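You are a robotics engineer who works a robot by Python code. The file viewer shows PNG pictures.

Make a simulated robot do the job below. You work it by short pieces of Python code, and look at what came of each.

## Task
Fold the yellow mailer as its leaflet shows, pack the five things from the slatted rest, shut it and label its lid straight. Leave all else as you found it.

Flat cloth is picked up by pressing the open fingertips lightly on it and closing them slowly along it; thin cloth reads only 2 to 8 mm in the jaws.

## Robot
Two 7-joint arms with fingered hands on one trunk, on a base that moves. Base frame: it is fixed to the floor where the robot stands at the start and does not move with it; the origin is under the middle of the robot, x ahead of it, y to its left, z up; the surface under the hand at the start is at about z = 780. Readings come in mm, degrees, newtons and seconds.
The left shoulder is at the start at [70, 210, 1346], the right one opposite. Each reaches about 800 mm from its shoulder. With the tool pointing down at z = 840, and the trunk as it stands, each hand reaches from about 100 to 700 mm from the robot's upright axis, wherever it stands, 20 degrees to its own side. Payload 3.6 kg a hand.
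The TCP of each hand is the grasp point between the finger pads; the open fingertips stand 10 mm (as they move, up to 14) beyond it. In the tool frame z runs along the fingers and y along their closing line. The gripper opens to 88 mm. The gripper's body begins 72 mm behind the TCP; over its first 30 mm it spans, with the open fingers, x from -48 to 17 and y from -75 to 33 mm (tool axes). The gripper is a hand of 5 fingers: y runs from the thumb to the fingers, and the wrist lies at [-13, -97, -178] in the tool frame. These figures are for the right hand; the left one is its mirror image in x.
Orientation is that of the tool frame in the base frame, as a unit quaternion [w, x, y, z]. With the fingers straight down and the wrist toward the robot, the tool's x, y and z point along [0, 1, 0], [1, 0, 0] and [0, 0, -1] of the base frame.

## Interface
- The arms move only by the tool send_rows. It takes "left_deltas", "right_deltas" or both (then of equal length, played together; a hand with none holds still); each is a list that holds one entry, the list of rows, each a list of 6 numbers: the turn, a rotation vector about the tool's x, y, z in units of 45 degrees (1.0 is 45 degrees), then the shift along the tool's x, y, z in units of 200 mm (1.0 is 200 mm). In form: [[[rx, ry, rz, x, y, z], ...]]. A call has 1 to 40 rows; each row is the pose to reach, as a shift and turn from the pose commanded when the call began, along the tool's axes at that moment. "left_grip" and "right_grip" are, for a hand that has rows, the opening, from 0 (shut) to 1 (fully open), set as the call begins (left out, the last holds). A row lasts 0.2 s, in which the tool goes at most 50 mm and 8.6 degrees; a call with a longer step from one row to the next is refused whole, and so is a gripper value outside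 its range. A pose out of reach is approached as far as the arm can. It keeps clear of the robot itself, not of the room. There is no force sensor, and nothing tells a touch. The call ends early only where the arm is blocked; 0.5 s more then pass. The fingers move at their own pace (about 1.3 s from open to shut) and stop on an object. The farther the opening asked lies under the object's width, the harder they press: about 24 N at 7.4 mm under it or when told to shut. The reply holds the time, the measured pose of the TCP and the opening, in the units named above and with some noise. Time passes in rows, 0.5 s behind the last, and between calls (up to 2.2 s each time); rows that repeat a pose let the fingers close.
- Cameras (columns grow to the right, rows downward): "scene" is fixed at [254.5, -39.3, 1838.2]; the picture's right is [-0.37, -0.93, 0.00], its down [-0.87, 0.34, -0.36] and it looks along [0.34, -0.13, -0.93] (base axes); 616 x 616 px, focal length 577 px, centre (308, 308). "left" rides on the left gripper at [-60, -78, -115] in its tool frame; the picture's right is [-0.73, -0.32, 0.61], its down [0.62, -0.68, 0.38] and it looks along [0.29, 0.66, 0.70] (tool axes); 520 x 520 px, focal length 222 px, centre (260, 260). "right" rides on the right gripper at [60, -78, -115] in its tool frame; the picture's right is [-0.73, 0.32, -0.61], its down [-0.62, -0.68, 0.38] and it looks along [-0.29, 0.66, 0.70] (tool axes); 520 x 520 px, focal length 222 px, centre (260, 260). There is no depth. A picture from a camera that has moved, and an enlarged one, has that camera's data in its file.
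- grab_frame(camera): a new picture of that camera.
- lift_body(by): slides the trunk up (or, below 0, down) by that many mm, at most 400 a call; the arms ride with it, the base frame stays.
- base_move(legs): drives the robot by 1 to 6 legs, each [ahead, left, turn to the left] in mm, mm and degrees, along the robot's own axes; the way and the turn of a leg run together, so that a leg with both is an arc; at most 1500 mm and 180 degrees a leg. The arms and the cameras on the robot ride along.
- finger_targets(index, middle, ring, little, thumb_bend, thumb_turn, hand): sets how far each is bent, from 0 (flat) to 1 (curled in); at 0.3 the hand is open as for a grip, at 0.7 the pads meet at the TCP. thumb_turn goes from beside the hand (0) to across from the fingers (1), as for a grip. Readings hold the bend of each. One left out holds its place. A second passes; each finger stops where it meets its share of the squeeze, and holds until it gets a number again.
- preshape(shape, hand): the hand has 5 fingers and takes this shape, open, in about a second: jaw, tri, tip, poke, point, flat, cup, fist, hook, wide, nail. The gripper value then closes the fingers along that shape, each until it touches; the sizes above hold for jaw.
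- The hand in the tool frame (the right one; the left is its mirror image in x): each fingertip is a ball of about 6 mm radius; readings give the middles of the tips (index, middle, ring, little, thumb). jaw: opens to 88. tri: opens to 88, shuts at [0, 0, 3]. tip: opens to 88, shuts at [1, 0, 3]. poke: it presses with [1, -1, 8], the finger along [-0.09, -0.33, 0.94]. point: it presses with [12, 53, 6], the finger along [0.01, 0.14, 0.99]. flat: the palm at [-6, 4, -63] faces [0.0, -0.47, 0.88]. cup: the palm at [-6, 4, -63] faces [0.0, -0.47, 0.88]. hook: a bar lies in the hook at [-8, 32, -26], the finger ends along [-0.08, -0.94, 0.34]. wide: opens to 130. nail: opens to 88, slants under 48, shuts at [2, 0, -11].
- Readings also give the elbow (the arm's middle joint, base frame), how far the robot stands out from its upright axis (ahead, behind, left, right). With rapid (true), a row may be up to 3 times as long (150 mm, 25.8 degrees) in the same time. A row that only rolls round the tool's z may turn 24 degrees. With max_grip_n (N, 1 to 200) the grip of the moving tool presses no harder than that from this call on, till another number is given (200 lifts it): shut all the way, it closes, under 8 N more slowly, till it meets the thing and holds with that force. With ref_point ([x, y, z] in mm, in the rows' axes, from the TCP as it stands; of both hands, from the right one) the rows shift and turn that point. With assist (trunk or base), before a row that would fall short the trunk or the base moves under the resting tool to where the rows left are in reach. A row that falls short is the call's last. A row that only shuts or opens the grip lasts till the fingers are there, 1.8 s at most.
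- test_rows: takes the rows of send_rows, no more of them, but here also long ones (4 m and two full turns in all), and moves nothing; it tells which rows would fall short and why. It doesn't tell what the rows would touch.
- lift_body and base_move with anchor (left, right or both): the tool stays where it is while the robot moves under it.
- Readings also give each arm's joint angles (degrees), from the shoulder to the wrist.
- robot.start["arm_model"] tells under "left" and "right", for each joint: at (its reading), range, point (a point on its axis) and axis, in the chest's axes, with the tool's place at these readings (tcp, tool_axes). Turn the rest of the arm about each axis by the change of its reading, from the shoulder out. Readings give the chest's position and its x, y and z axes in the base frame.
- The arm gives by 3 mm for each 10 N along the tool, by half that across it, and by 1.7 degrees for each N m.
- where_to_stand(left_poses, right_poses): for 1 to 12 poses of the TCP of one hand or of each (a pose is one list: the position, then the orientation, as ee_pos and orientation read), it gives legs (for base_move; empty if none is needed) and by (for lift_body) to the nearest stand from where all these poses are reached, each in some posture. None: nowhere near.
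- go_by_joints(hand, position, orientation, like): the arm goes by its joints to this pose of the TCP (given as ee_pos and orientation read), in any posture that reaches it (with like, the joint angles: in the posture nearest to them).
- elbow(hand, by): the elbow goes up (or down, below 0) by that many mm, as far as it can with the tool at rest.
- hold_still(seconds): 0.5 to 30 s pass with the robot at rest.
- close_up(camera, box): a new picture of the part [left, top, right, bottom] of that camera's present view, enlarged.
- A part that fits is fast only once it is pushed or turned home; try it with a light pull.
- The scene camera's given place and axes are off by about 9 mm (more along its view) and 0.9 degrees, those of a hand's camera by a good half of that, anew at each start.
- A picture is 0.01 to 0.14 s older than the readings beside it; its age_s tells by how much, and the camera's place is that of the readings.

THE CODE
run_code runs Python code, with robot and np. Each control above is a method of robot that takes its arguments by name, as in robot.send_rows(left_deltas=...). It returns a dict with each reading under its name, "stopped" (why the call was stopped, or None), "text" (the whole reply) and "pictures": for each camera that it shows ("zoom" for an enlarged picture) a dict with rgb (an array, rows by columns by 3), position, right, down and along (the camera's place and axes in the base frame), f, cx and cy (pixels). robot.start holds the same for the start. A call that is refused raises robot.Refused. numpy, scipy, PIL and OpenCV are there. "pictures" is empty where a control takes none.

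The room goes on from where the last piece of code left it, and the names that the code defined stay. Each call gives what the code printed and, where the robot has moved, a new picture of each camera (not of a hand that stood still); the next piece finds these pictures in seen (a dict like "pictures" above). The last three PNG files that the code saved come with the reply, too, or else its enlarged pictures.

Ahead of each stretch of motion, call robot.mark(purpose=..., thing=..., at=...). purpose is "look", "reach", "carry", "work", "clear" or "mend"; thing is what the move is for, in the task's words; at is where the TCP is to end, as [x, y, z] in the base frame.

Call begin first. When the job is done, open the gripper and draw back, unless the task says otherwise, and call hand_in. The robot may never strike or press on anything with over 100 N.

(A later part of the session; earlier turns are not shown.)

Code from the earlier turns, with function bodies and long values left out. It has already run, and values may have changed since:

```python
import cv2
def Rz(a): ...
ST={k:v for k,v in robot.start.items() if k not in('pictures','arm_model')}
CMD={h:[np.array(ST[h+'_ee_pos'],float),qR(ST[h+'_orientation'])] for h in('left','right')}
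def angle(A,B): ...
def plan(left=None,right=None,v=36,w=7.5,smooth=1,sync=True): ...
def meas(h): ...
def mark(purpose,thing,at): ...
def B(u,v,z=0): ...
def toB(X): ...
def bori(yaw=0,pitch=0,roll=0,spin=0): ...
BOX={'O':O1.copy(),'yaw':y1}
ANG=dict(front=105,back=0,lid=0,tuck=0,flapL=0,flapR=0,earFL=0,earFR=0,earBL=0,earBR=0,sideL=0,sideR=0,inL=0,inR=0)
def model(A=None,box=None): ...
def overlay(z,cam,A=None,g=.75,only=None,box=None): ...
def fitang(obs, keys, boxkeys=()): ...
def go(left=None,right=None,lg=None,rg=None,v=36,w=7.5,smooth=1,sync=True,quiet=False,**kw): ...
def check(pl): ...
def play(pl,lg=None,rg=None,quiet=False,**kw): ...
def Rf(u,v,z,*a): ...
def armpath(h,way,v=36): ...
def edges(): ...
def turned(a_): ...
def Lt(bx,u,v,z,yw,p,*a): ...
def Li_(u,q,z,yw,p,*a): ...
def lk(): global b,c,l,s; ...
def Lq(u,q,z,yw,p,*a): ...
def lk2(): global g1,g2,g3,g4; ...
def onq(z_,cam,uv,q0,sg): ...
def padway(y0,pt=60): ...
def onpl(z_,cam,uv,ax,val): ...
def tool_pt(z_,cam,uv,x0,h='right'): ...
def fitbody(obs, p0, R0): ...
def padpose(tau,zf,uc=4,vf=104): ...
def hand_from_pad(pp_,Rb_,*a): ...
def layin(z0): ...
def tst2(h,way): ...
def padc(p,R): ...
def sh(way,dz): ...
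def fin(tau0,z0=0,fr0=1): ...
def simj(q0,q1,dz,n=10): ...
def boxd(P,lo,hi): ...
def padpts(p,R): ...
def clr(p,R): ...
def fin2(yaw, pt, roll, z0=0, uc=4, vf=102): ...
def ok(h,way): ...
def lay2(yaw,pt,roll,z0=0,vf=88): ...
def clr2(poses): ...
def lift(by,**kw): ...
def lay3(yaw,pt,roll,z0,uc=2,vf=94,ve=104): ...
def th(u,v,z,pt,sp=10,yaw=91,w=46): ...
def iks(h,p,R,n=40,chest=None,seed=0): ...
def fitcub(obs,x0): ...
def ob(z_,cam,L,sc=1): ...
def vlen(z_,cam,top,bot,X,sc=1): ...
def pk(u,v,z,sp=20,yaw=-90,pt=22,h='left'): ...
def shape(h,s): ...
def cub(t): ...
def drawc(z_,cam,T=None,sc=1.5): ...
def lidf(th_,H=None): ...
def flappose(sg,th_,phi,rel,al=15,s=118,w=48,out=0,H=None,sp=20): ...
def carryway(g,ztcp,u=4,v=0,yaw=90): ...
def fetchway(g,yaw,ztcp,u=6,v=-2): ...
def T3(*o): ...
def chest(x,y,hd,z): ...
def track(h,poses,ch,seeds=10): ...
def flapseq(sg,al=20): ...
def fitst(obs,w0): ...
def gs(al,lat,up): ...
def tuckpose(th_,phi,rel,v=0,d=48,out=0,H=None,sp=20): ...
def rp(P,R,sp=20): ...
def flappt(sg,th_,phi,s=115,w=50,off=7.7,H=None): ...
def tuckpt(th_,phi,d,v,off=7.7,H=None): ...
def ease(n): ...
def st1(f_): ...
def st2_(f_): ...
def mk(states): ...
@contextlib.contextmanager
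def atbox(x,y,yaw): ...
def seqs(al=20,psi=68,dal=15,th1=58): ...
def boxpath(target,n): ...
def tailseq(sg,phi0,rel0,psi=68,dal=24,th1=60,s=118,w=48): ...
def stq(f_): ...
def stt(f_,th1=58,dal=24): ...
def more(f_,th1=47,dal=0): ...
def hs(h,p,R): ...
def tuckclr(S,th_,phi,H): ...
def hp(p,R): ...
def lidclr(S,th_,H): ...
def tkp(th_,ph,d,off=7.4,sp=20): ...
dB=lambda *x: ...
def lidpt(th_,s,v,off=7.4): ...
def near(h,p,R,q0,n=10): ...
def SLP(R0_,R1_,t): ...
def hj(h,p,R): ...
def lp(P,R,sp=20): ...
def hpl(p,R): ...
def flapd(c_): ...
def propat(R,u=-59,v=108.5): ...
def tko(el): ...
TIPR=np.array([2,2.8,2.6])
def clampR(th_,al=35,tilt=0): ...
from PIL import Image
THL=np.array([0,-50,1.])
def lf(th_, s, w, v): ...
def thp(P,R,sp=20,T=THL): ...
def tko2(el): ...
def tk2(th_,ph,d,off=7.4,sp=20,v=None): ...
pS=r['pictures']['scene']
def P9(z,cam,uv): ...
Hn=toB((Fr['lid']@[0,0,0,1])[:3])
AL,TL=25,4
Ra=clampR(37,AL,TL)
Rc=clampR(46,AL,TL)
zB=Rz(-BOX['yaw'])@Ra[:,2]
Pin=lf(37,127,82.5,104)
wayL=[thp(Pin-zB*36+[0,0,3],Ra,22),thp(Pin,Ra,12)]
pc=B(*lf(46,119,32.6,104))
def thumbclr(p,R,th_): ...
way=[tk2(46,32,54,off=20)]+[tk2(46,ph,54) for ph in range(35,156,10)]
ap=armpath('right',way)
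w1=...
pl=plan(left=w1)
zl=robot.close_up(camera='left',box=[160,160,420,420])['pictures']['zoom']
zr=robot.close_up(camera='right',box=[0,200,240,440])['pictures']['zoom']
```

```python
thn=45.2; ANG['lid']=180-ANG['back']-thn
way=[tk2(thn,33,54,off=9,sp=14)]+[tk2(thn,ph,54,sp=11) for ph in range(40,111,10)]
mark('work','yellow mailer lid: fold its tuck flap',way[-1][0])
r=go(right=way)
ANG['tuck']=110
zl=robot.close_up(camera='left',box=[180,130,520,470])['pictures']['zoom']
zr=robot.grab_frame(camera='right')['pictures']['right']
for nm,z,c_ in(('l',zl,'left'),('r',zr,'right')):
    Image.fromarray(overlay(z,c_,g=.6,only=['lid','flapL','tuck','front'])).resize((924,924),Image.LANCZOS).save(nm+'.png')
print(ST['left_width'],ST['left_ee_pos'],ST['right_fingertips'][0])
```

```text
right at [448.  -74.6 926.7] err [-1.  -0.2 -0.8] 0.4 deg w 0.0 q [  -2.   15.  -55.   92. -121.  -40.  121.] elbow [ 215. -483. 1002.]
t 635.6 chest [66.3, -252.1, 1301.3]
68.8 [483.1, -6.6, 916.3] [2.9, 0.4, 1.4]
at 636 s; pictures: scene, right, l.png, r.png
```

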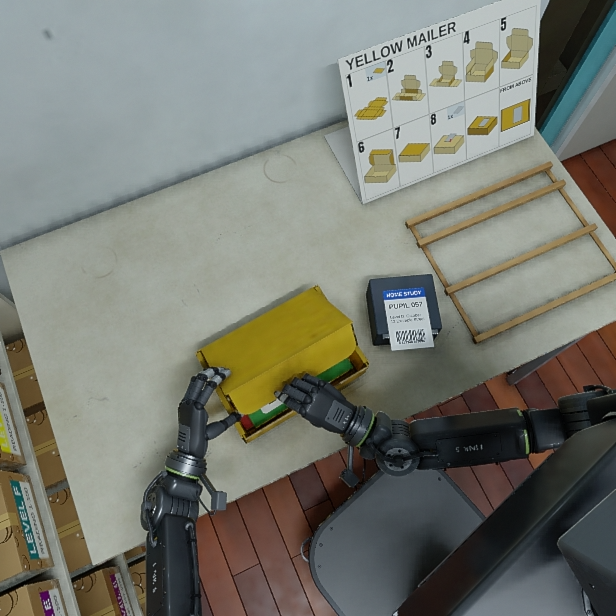

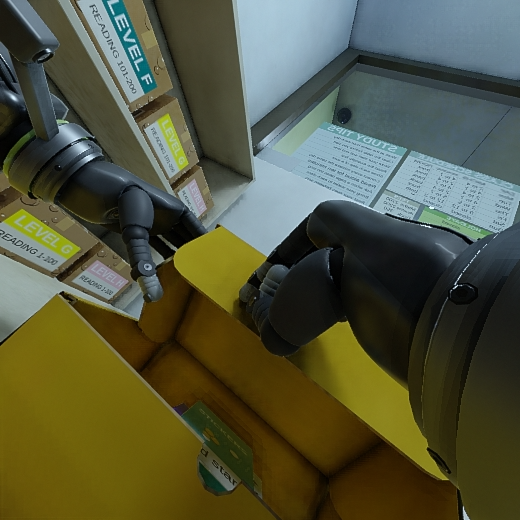

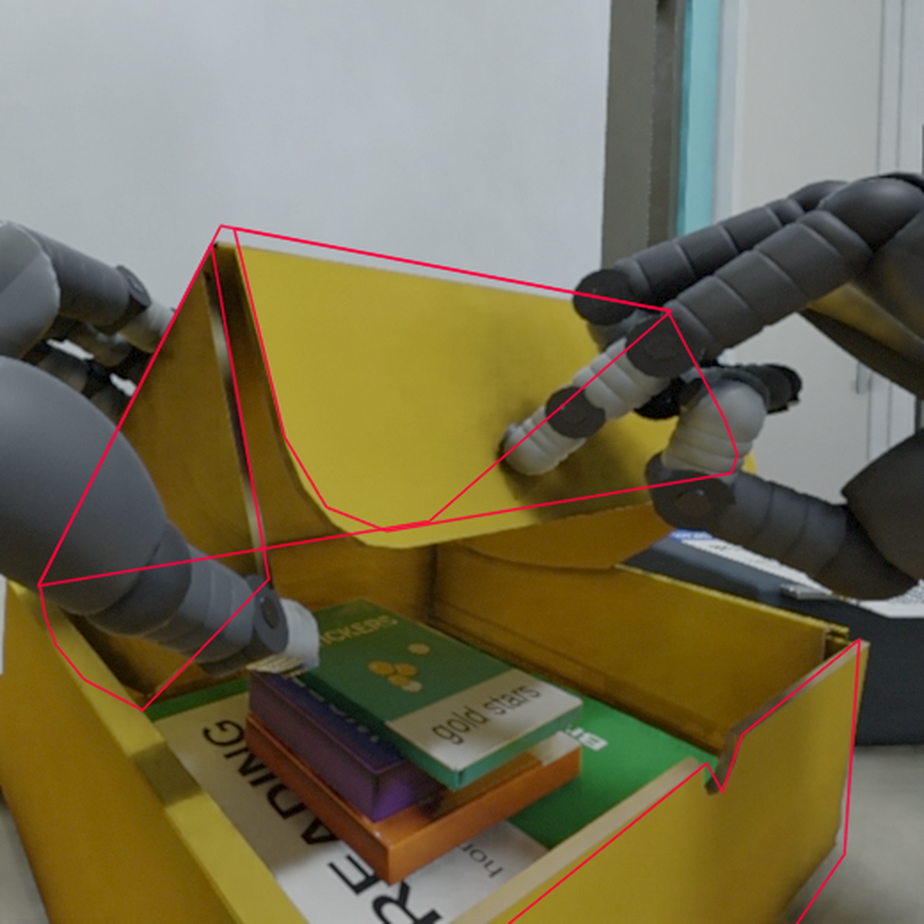

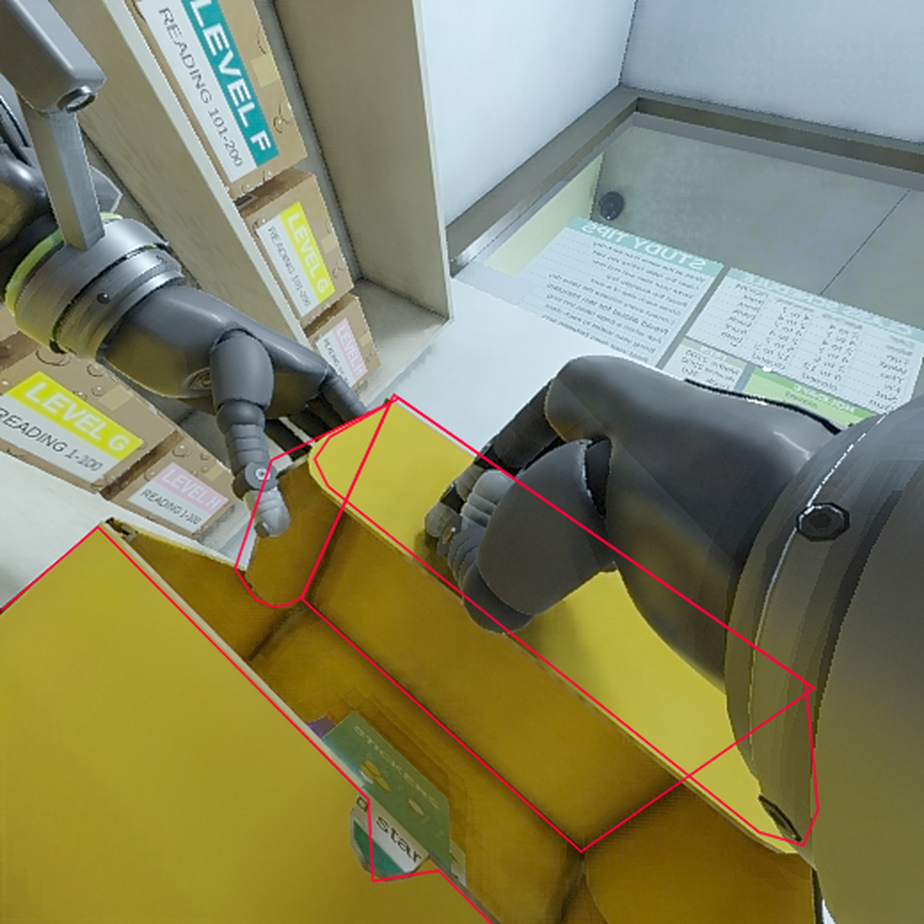

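```python
thn=44.3; ANG['lid']=180-ANG['back']-thn
def tko2(el):
    x=[-115,-90,-55,-20,20]
    return bori(np.interp(el,x,[36,40,44,48,48]),np.interp(el,x,[77,69,64,52,42]),np.interp(el,x,[-16,-16,-14,-12.4,-12]))
way=[tk2(thn,ph,55,sp=10) for ph in range(118,159,10)]
for ph,(p,R,_) in zip(range(118,159,10),way):
    S=hp(p,R); print(ph,tuckclr(S[1:],thn,ph,Hn),lidclr(S,thn,Hn),min((round(boxd(c_[None],(-90,-125,0),(86,125,78))-r_),i) for i,(c_,r_) in enumerate(S)),toB(p+R@[60,-78,-115.]))
mark('work','yellow mailer lid: crease its tuck flap',way[-1][0])
r=go(right=way)
ANG['tuck']=155
zl=robot.close_up(camera='left',box=[180,130,520,470])['pictures']['zoom']
zr=robot.grab_frame(camera='right')['pictures']['right']
for nm,z,c_ in(('l',zl,'left'),('r',zr,'right')):
    Image.fromarray(overlay(z,c_,g=.6,only=['lid','flapL','tuck','front'])).resize((924,924),Image.LANCZOS).save(nm+'.png')
print(ST['left_width'],ST['left_ee_pos'],ST['right_fingertips'][0])
```

```text
118 (14, 0) (28, 5) (36, 10) [-204.    27.8  104.3]
128 (13, 0) (23, 5) (30, 10) [-194.5   32.6   97.8]
138 (11, 4) (19, 5) (26, 10) [-184.1   37.8   91.8]
148 (7, 4) (15, 5) (19, 11) [-172.5   43.5   85.4]
158 (4, 4) (10, 3) (15, 11) [-160.6   49.3   80.8]
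right at [488.7 -65.9 916.1] err [-2.5  0.7 -1.2] 0.3 deg w 0.0 q [   6.    6.  -58.   70. -128.  -60.  132.] elbow [ 245. -430. 1000.]
t 637.5 chest [66.8, -252.0, 1301.3]
71.7 [482.3, -6.7, 918.9] [2.1, -1.8, 1.6]
at 638 s; pictures: scene, right, l.png, r.png
```

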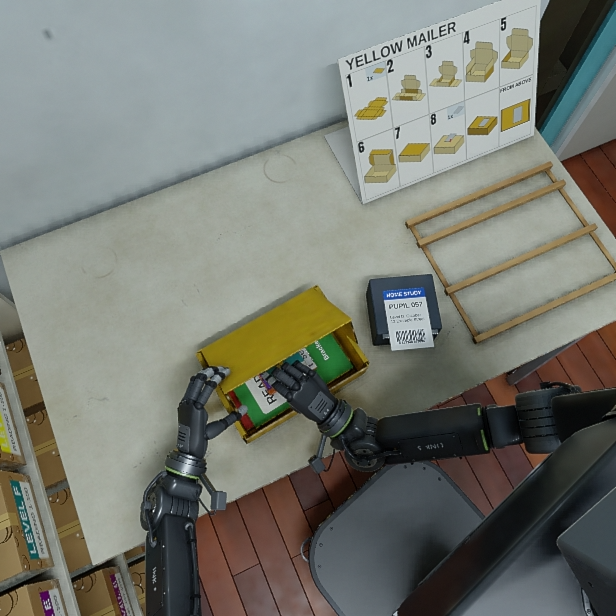

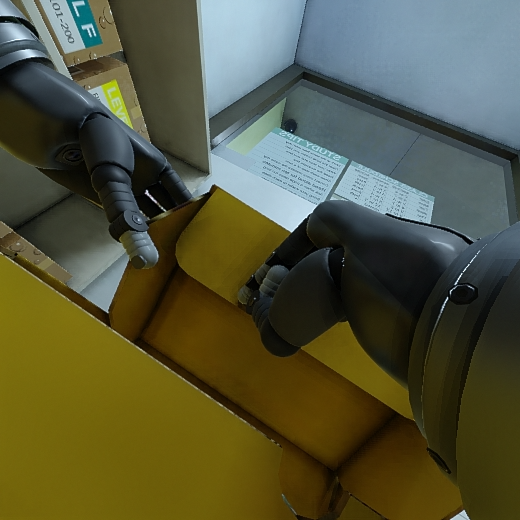

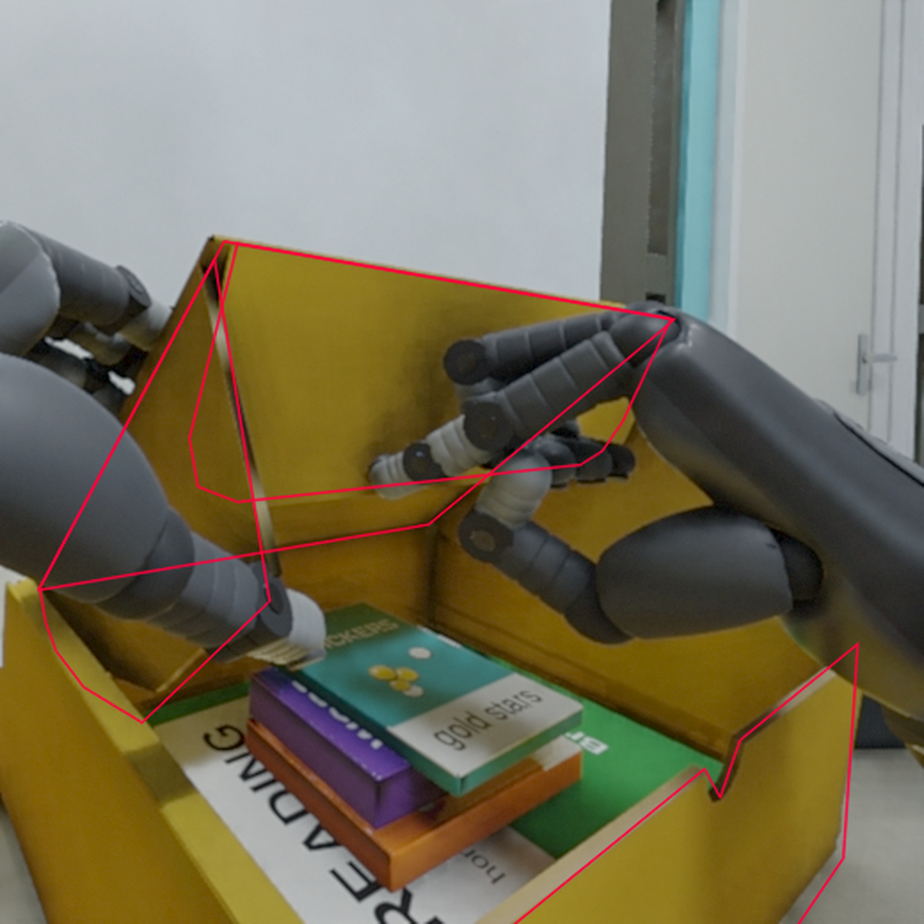

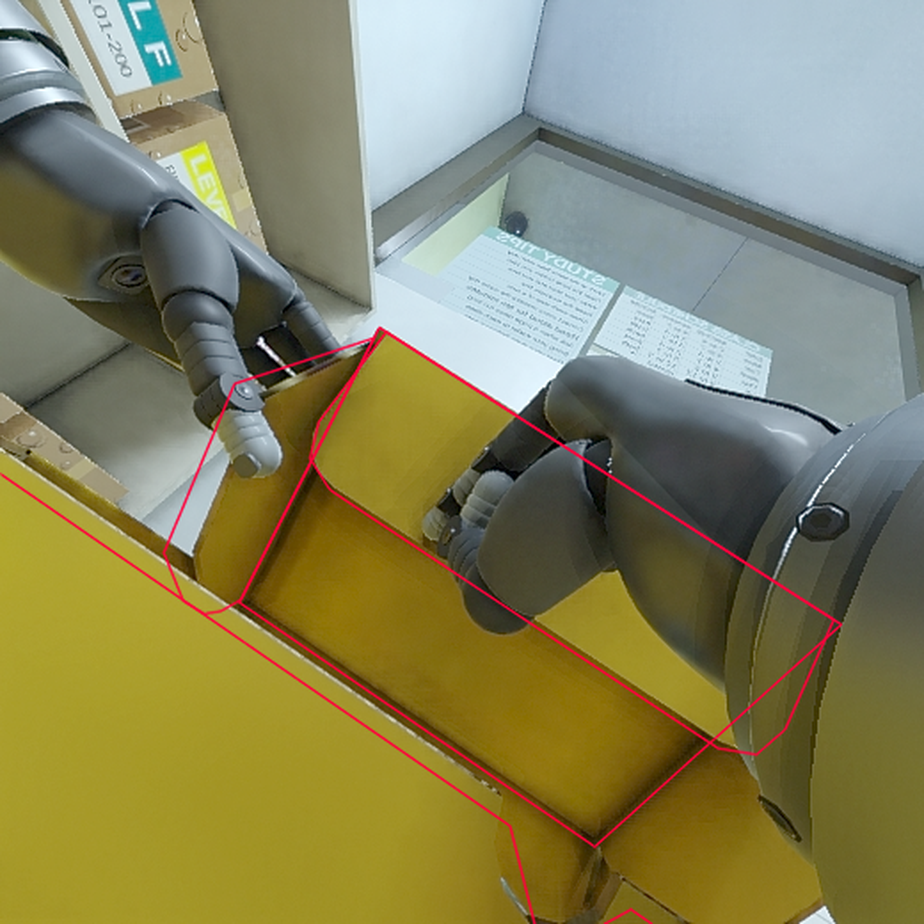

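```python
N=7; st=[]
for t in ease(N):
    dth=-4.8*t; ph=158-(158-94)*t; d=55-8*np.clip((t-.4)/.6,0,1); v=45-15*np.clip((t-.4)/.6,0,1)
    st.append({'left':(B(*lf(46+dth,115,32.6,104)),clampR(46+dth,AL,TL)),'right':tk2(44.3+dth,ph,d,v=v)[:2]})
pl=mk(st); check(pl)
mark('work','yellow mailer lid: ease its tuck flap back to square',st[-1]['right'][0])
r=play(pl)
thn=39.5; ANG['lid']=180-ANG['back']-thn; ANG['tuck']=94
zl=robot.close_up(camera='left',box=[180,130,520,470])['pictures']['zoom']
zr=robot.grab_frame(camera='right')['pictures']['right']
for nm,z,c_ in(('l',zl,'left'),('r',zr,'right')):
    Image.fromarray(overlay(z,c_,g=.6,only=['lid','flapL','tuck','front'])).resize((924,924),Image.LANCZOS).save(nm+'.png')
print(ST['left_width'],ST['left_ee_pos'],ST['right_fingertips'][0])
```

```text
left at [477.8  -7.2 908.4] err [ 0.2 -1.3 -0.2] 0.4 deg w 68.3 q [ 16.  36. -49.  68.  -2.  53.  75.] elbow [ 104.  152. 1057.]
right at [436.1 -92.3 927.9] err [-1.  -0.5  0.7] 0.3 deg w 0.0 q [  -5.   18.  -54.   97. -119.  -38.  119.] elbow [ 205. -504. 1003.]
t 639.7 chest [66.2, -252.1, 1301.1]
68.3 [477.8, -7.2, 908.4] [1.1, 1.5, 3.7]
at 640 s; pictures: scene, right, left, l.png, r.png
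```

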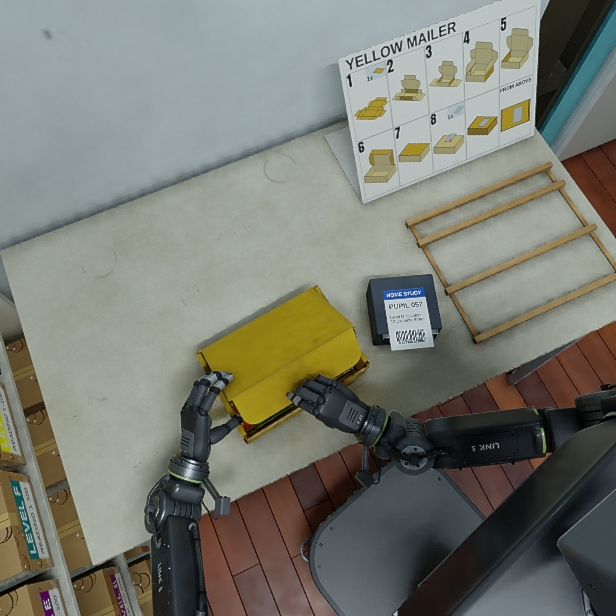

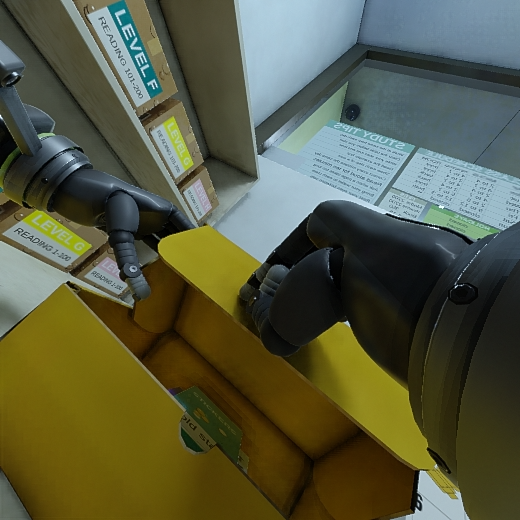

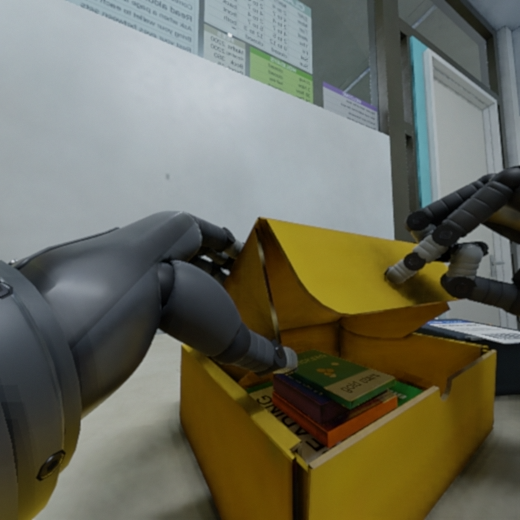

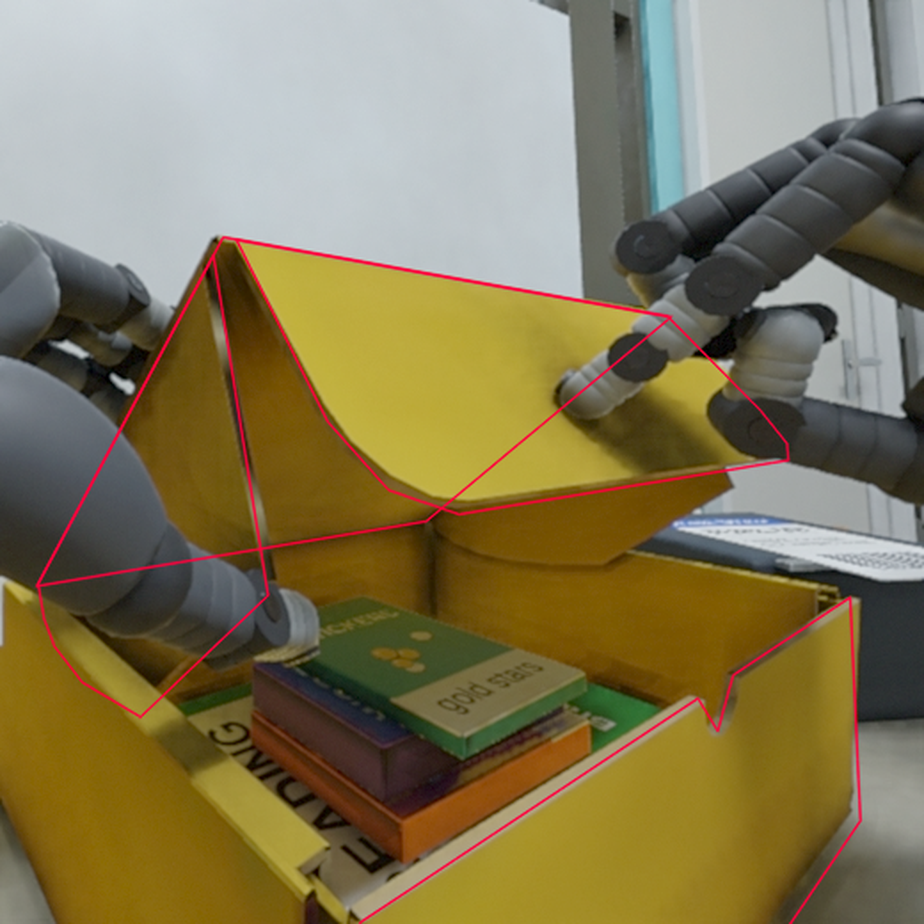

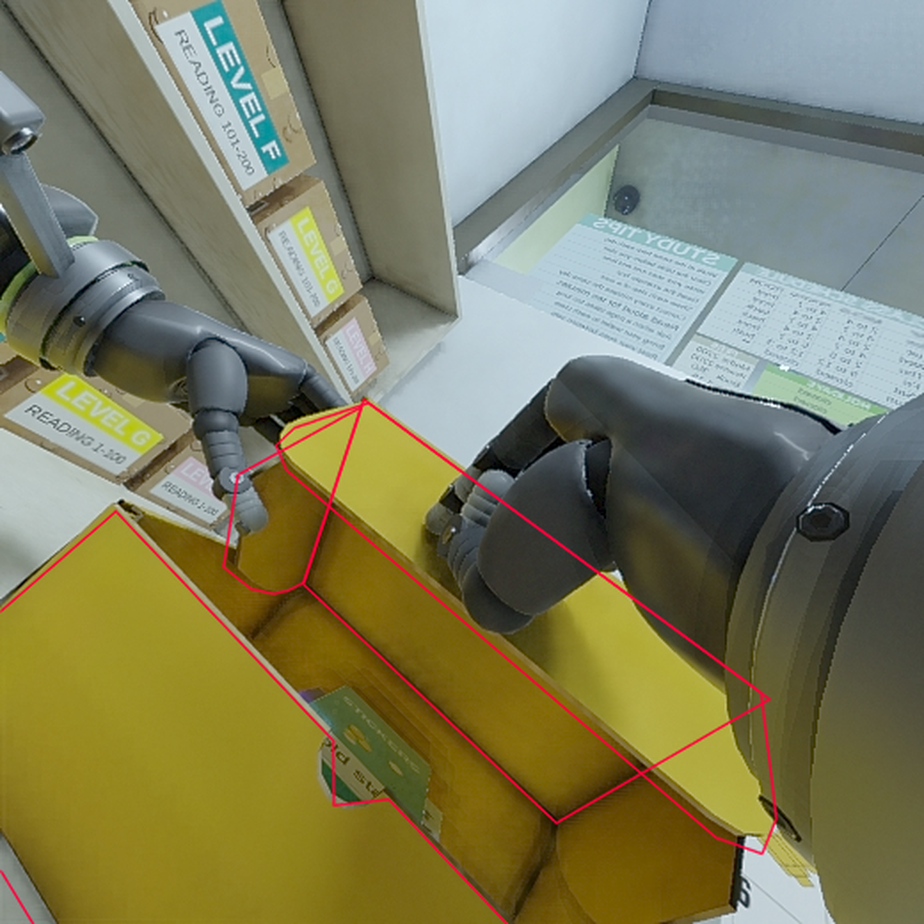

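```python
p0,R0c=CMD['left']
wA=[(p0-R0c[:,2]*2,R0c,2),(p0-R0c[:,2]*42+[0,0,3],R0c,16)]
JAW0=[((0,-7,3),6),((0,-17,-14),8.5),((3,-30,-42),12),((3,-40,-68),18),((5,6,3),6),((-9,6,3),6),((-23,6,0),6),((-36,8,-10),6),((8,24,-30),8),((-36,24,-40),8),((10,22,-62),11),((-36,18,-70),12),((-8,0,-80),28),((-12,-25,-98),34),((-13,-50,-118),38),((-13,-97,-178),45),((60,-78,-115),20)]
def hj0(h,p,R): return [(toB(p+R@(np.array(c_,float)*([-1,1,1] if h=='left' else 1))),r_) for c_,r_ in JAW0]
T0=np.array([0,-7,3.])
def pressR(th_): return clampR(th_*.8,22,56)
def prs(th_,s=138,v=50,off=7.2,sp=20): return thp(lidpt(th_,s,v,off),pressR(th_),sp,T0)
for th_ in(39,30,20,10,0):
    p,R,_=prs(th_); S=hj0('left',p,R)
    S2=hp(*tk2(max(th_,17),104,42,v=25)[:2])
    print(th_,toB(p),lidclr(S[1:],th_,Hn),'R hand',round(min(np.linalg.norm(a_-b_)-r1-r2 for a_,r1 in S for b_,r2 in S2)),'wrist',S[-2][0],'cam',S[-1][0])
wB=[(B(*lf(39,132,-12,146)),SLP(R0c,pressR(39),.45),26),prs(39,v=100,off=32,sp=30),prs(39,off=13,sp=22)]
print(ok('left',wA+wB+[prs(t) for t in(39,30,20,10,0)]))
sv=CMD['left']; CMD['left']=list(wA[-1][:2])
for p,R in plan(left=wB)['left']: print(toB(p),lidclr(hj0('left',p,R),39.5,Hn),lidclr(hj('left',p,R),39.5,Hn),toB(p+R@THL))
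CMD['left']=sv
for th_ in (39,32,26,20,16):
    p,R,_=tk2(th_,104,42,v=25); S=hp(p,R)
    print(th_,toB(p+R@TIPR),'tip',tuckpt(th_,104,68,0,0,Hn),tuckclr(S[1:],th_,104,Hn),min((round(boxd(c_[None],(-90,-125,0),(86,125,78))-r_),i) for i,(c_,r_) in enumerate(S)),toB(p+R@[60,-78,-115.]),toB(p+R@[-13,-97,-178.]))
print(ok('right',[tk2(t,104,42,v=25) for t in(39,32,26,20,16)]))
Image.fromarray(pS['rgb'][:50,:50]).save('s.png')
```

```text
39 [-12.5  46.2 172.1] (5, 0) R hand 54 wrist [-11.6 217.9 280.6] cam [-74.7 143.3 270.2]
30 [-26.4  46.2 155.5] (5, 0) R hand 54 wrist [-39.  217.9 263.2] cam [-100.3  143.3  245. ]
20 [-38.4  46.2 134.7] (6, 0) R hand 50 wrist [-65.9 217.9 239.7] cam [-124.1  143.3  213.1]
10 [-46.7  46.2 112.2] (6, 0) R hand 41 wrist [-88.5 217.9 212.3] cam [-142.4  143.3  177.9]
0 [-50.9  46.2  88.6] (6, 0) R hand 25 wrist [-106.3  217.9  181.9] cam [-154.9  143.3  140.3]
OK
[-29.7 142.7 147.2] (19, 4) (14, 4) [-63.8 148.1 111. ]
[-21.5 144.  155.4] (17, 4) (16, 4) [-55.9 155.6 121.1]
[-13.2 145.3 163.7] (19, 4) (21, 4) [-47.5 163.  131.8]
[ -7.6 138.4 171.1] (18, 4) (23, 0) [-41.1 161.7 142.2]
[ -4.1 124.6 177.7] (12, 0) (13, 0) [-36.4 153.2 152.4]
[ -0.6 110.8 184.4] (15, 0) (9, 0) [-31.1 144.2 163.1]
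[  1.9  96.2 189.6] (21, 0) (14, 0) [-26.5 133.5 172.2]
[ -1.6  76.9 185.7] (16, 0) (9, 0) [-29.6 114.8 169. ]
[ -6.4  56.4 179.6] (8, 0) (2, 0) [-34.5  94.3 163. ]
[ -8.9  46.2 176.6] (5, 0) (-2, 0) [-36.9  84.1 159.9]
39 [-67.2  25.  143.9] tip [-71.4   0.  117.2] (14, 0) (46, 10) [-216.2    3.6  111.7] [-237.6  -91.   127.4]
32 [-74.4  25.  124.8] tip [-75.4   0.   97.8] (14, 0) (34, 10) [-223.4    7.    90.2] [-247.   -87.4  104.6]
26 [-78.7  25.  107.8] tip [-76.9   0.   80.8] (14, 0) (19, 0) [-227.6    9.9   71.1] [-252.9  -84.1   84.5]
20 [-81.3  25.   90.4] tip [-76.6   0.   63.8] (13, 0) (1, 0) [-229.9   12.8   51.8] [-257.   -80.9   64.1]
16 [-81.9  25.   78.8] tip [-75.4   0.   52.5] (13, 0) (-6, 0) [-230.3   14.7   38.8] [-258.7  -78.7   50.3]
OK
at 640 s; pictures: scene, s.png
```

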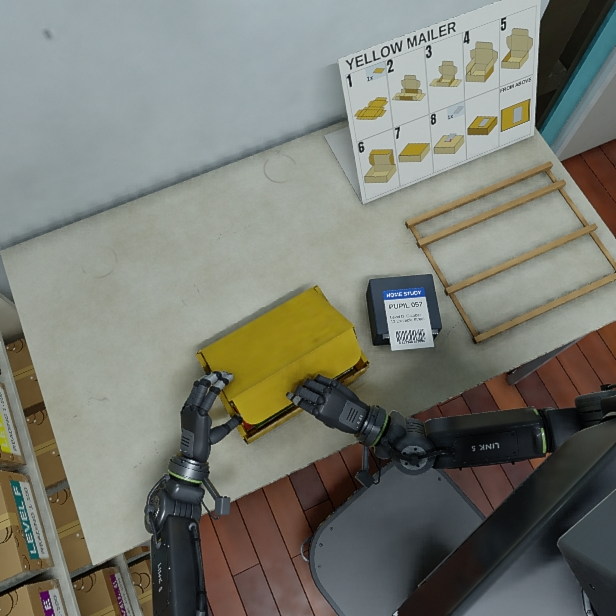

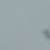

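```python
mark('reach','top of the yellow mailer lid',wB[-1][0])
r=go(left=wA,lg=1.0)
r=go(left=wB,lg=0.0)
zl=robot.grab_frame(camera='left')['pictures']['left']
zr=robot.grab_frame(camera='right')['pictures']['right']
zs=robot.close_up(camera='scene',box=[185,270,385,470])['pictures']['zoom']
for nm,z,c_ in(('l',zl,'left'),('r',zr,'right'),('s',zs,'scene')):
    Image.fromarray(overlay(z,c_,g=.6,only=['lid','flapL','tuck','front'])).resize((924,924),Image.LANCZOS).save(nm+'.png')
print(ST['left_width'],ST['left_fingertips'],ST['right_fingertips'][0])
```

```text
left at [458.9  29.1 925.3] err [-0.9 -0.5 -0.2] 0.0 deg w 87.4 q [ 15.  42. -48.  72.  -1.  54.  77.] elbow [  85.  174. 1072.]
t 642.3 chest [66.1, -252.3, 1301.1]
left at [500.8 -60.1 959.6] err [-0.1  0.4  0.6] 0.2 deg w 33.9 q [ 59.  41. -85.  83. -43.  42. 125.] elbow [ 213.  204. 1175.]
t 645.0 chest [67.1, -250.8, 1301.9]
33.9 [[-5.0, 9.6, 4.2], [9.1, 10.3, 4.1], [22.7, 7.8, -0.4], [35.8, 16.1, -10.3], [1.5, -39.6, 2.5]] [1.1, 1.5, 3.7]
at 645 s; pictures: scene, left, l.png, r.png, s.png
```

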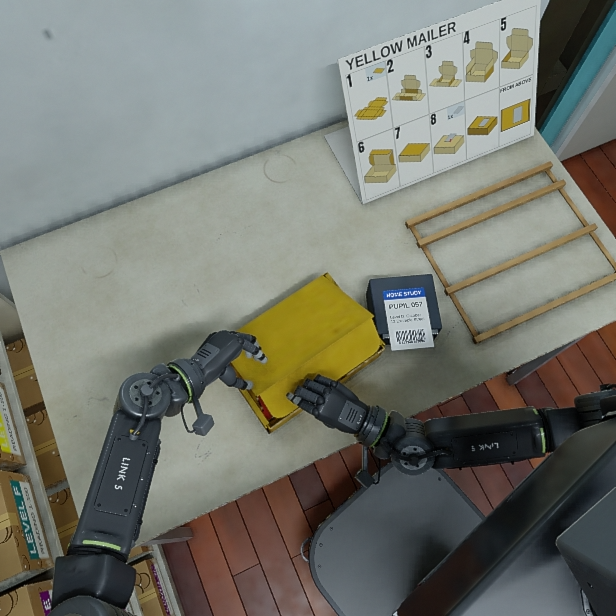

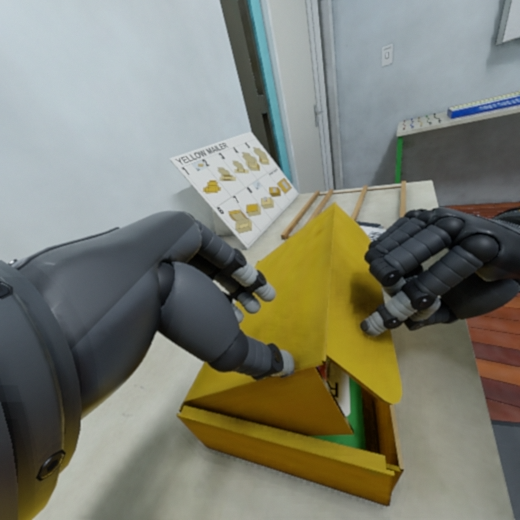

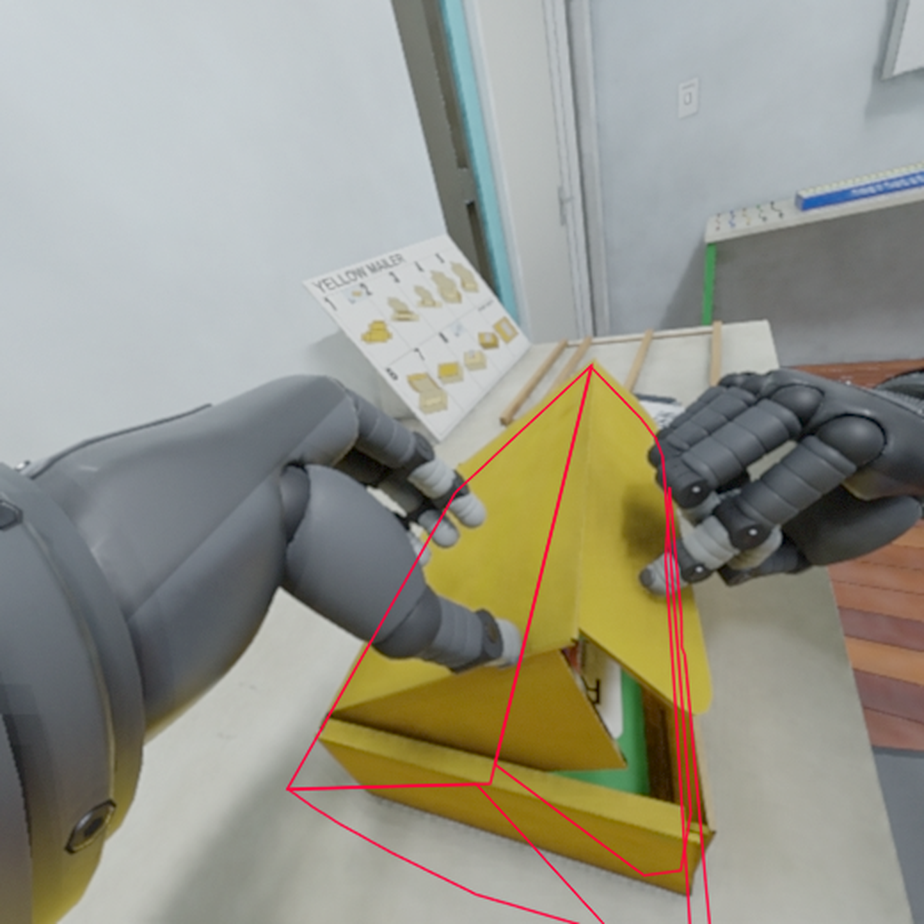

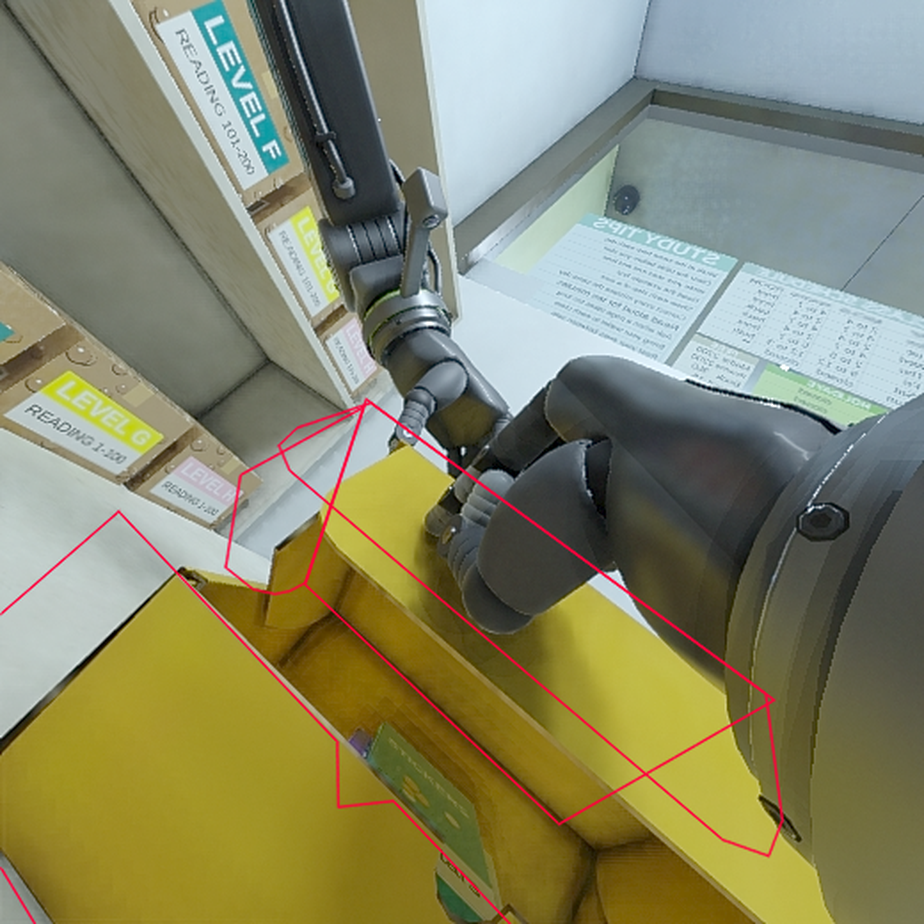

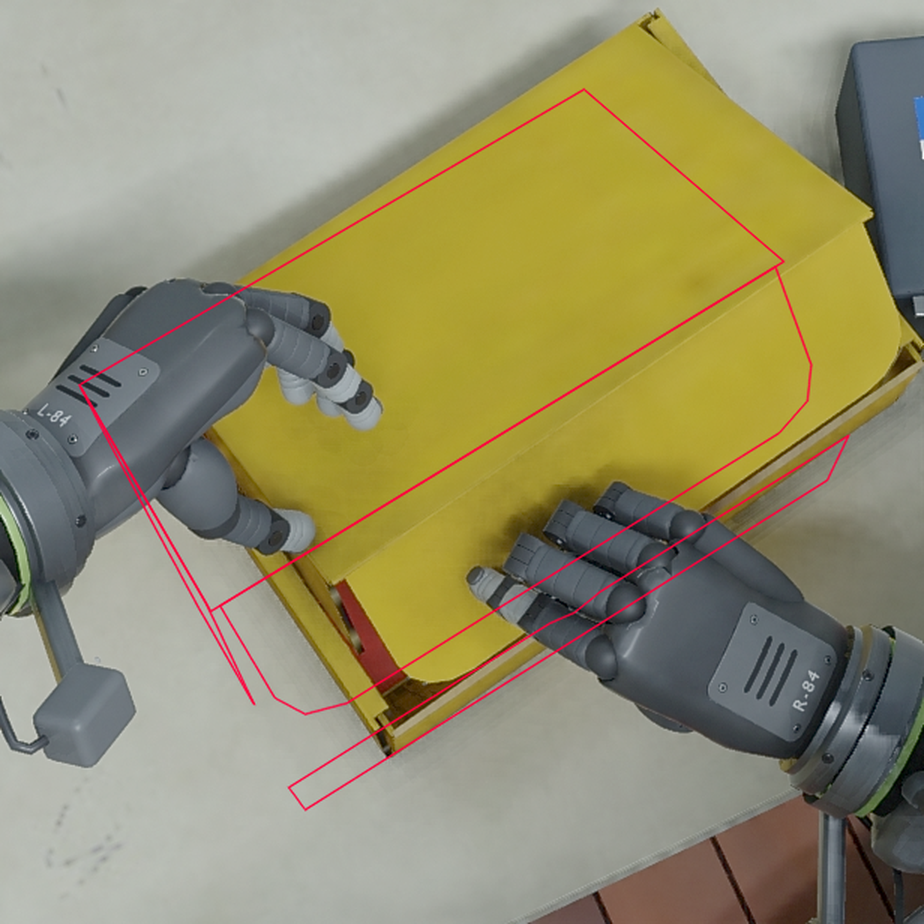

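```python
zs2=robot.close_up(camera='scene',box=[310,255,460,405])['pictures']['zoom']
zl2=robot.close_up(camera='left',box=[160,250,420,510])['pictures']['zoom']
obs=[P9(zs,'scene',(872,212))+('lid',(165,-113.5)),P9(zs,'scene',(331,585))+('lid',(165,113.5)),P9(zs,'scene',(640,22))+('lid',(0,-113.5)),
P9(zl,'left',(572,646))+('lid',(165,113.5)),P9(zl,'left',(594,362))+('lid',(165,-113.5)),P9(zl,'left',(625,767))+('flapL',(66.5,-136)),P9(zl,'left',(328,714))+('lid',(0,113.5)),
P9(zl,'left',(714,831))+('front',(75.5,-122)),P9(zr,'right',(178,572))+('front',(75.5,-122)),P9(zr,'right',(277,548))+('flapL',(66.5,-136)),P9(zr,'right',(406,445))+('lid',(165,113.5)),
P9(zs,'scene',(392,752))+('front',(75.5,-122)),P9(zl,'left',(711,693))+('tuck',(68,90)),P9(zr,'right',(326,530))+('tuck',(68,90)),P9(zs,'scene',(425,683))+('tuck',(62,104))]
ANG['tuck']=85; BOX['O']=B(0,-35,0)
fitang(obs,['lid','tuck','flapL','back','front'],('x','y','yaw'))
Fr,Po=model()
Hn=toB((Fr['lid']@[0,0,0,1])[:3]); thn=180-ANG['back']-ANG['lid']; print(Hn,thn)
pl_,Rl_=meas('left'); print('left tips',toB(pl_+np.array(ST['left_fingertips'])@Rl_.T))
pr_,Rr_=meas('right'); print('right tip',toB(pr_+Rr_@ST['right_fingertips'][0]))
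for nm,z,c_ in(('l',zl2,'left'),('r',zr,'right'),('s',zs2,'scene')):
    Image.fromarray(overlay(z,c_,g=.6,only=['lid','flapL','tuck','front','sideR'])).resize((924,924),Image.LANCZOS).save(nm+'.png')
print(robot.hold_still.__doc__ if 0 else '', ST['left_bend'])
```

```text
{'lid': 57.8, 'tuck': 84.8, 'flapL': 88.7, 'back': 87.4, 'front': 86.3} {'O': array([ 525.5, -139.8,  782.4]), 'yaw': np.float64(12.415360291799345), 'tilt': 0, 'roll': 0} res [1.1 2.5 3.6 2.2 1.8 2.9 1.9 5.1 3.2 2.7 1.3 3.5 1.8 6.4 0.6]
[88.5  0.  74.9] 34.80249670374022
left tips [[ -7.1  71.7 179.2]
 [  4.6  76.  172.7]
 [ 15.6  84.9 169.1]
 [ 33.2  87.7 173.5]
 [-27.  113.8 162. ]]
right tip [-73.7  68.7 144.6]
 [0.66, 0.66, 0.68, 0.63, 0.44, 1.0]
at 647 s; pictures: l.png, r.png, s.png
```

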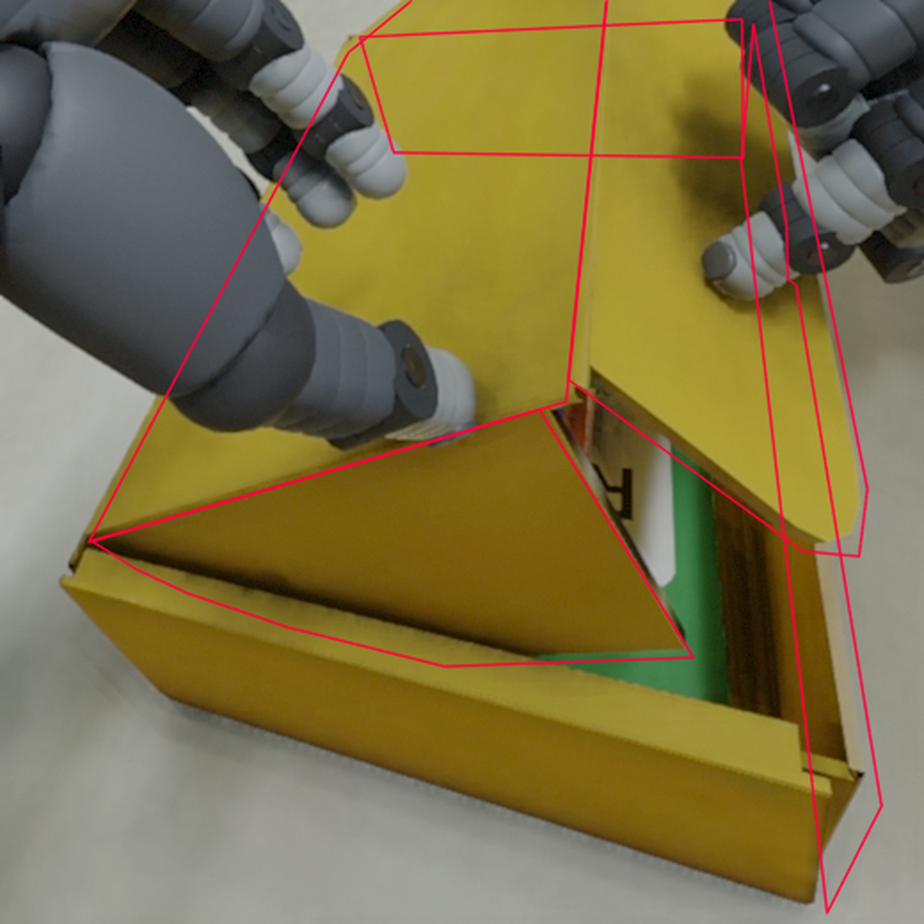

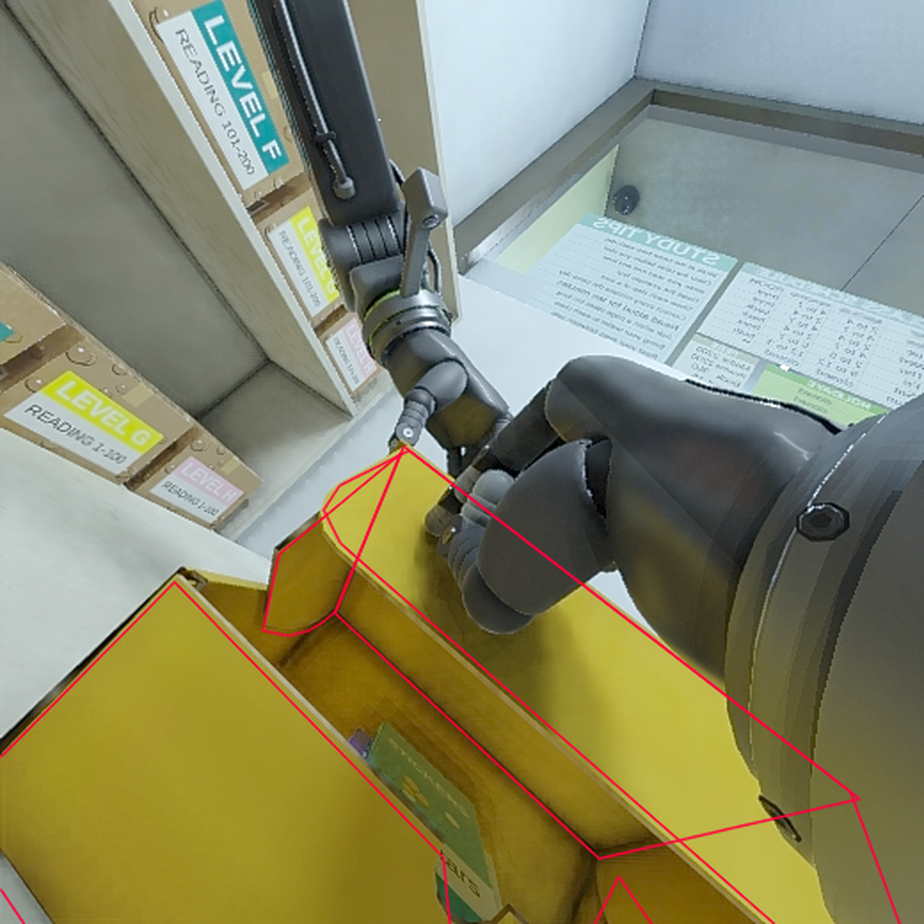

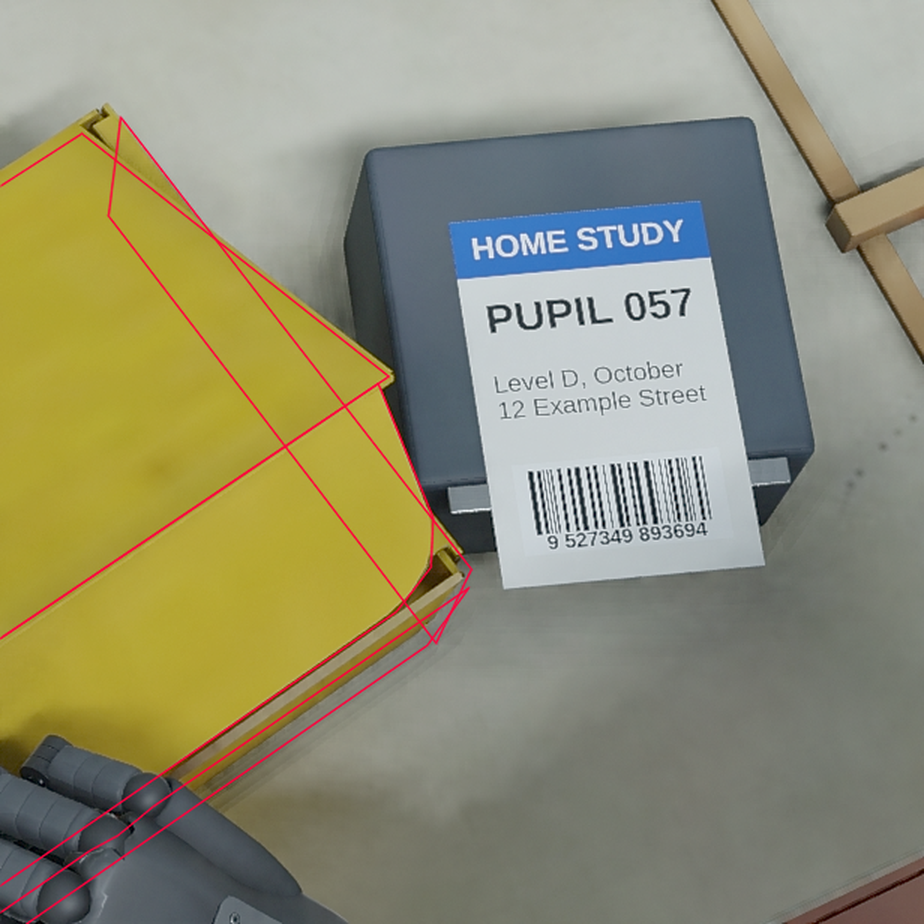

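```python
H,es,n=lidf(thn,Hn)
def prs(th_,s=138,v=62,off=7.2,sp=20): return lp(lidpt(th_,s,v,off),pressR(th_),sp)
p0,R0c=CMD['left']
w1=[(p0+dB(*(-n*16+[0,3,0])),R0c,12),prs(37,off=34,sp=14)]
print(toB(p0),toB(w1[-1][0]),angle(R0c,w1[-1][1]))
for th_ in (37,30,24,20):
    S=hpl(*prs(th_)[:2]); S2=hp(*tk2(th_,103,40,v=68)[:2])
    print(th_,lidclr(S[1:],th_,Hn),round(min(np.linalg.norm(a_-b_)-r1-r2 for a_,r1 in S for b_,r2 in S2)))
mark('mend','left thumb off the edge of the yellow mailer lid',w1[-1][0])
r=go(left=w1,max_grip_n=200)
shape('left','poke')
zl=robot.grab_frame(camera='left')['pictures']['left']
zr=robot.grab_frame(camera='right')['pictures']['right']
zs=robot.close_up(camera='scene',box=[200,255,400,455])['pictures']['zoom']
for nm,z,c_ in(('l',zl,'left'),('r',zr,'right'),('s',zs,'scene')):
    Image.fromarray(overlay(z,c_,g=.6,only=['lid','flapL','tuck','front'])).resize((924,924),Image.LANCZOS).save(nm+'.png')
print(ST['left_width'],ST['left_fingertips'],ST['right_fingertips'][0])
```

```text
[ -7.   82.7 176.6] [  1.6  63.2 185.8] 3.0075122004394625
37 (9, 8) 46
30 (9, 8) 43
24 (10, 8) 41
20 (10, 8) 40
left at [514.7 -78.1 967. ] err [ 1.2 -0.4 -1.2] 0.2 deg w 0.0 q [ 60.  40. -86.  85. -45.  36. 129.] elbow [ 224.  201. 1176.]
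t 648.9 chest [67.0, -252.7, 1302.2]
left poke None 0.0 [[-2.6, 2.1, 2.9], [6.9, -2.9, -36.3], [21.1, -6.1, -44.4], [32.6, -8.5, -45.7], [-10.9, 1.2, -31.2]]
0.0 [[-2.6, 2.1, 2.9], [6.9, -2.9, -36.3], [21.1, -6.1, -44.4], [32.6, -8.5, -45.7], [-10.9, 1.2, -31.2]] [1.6, 2.6, 3.2]
at 650 s; pictures: scene, left, l.png, r.png, s.png
```

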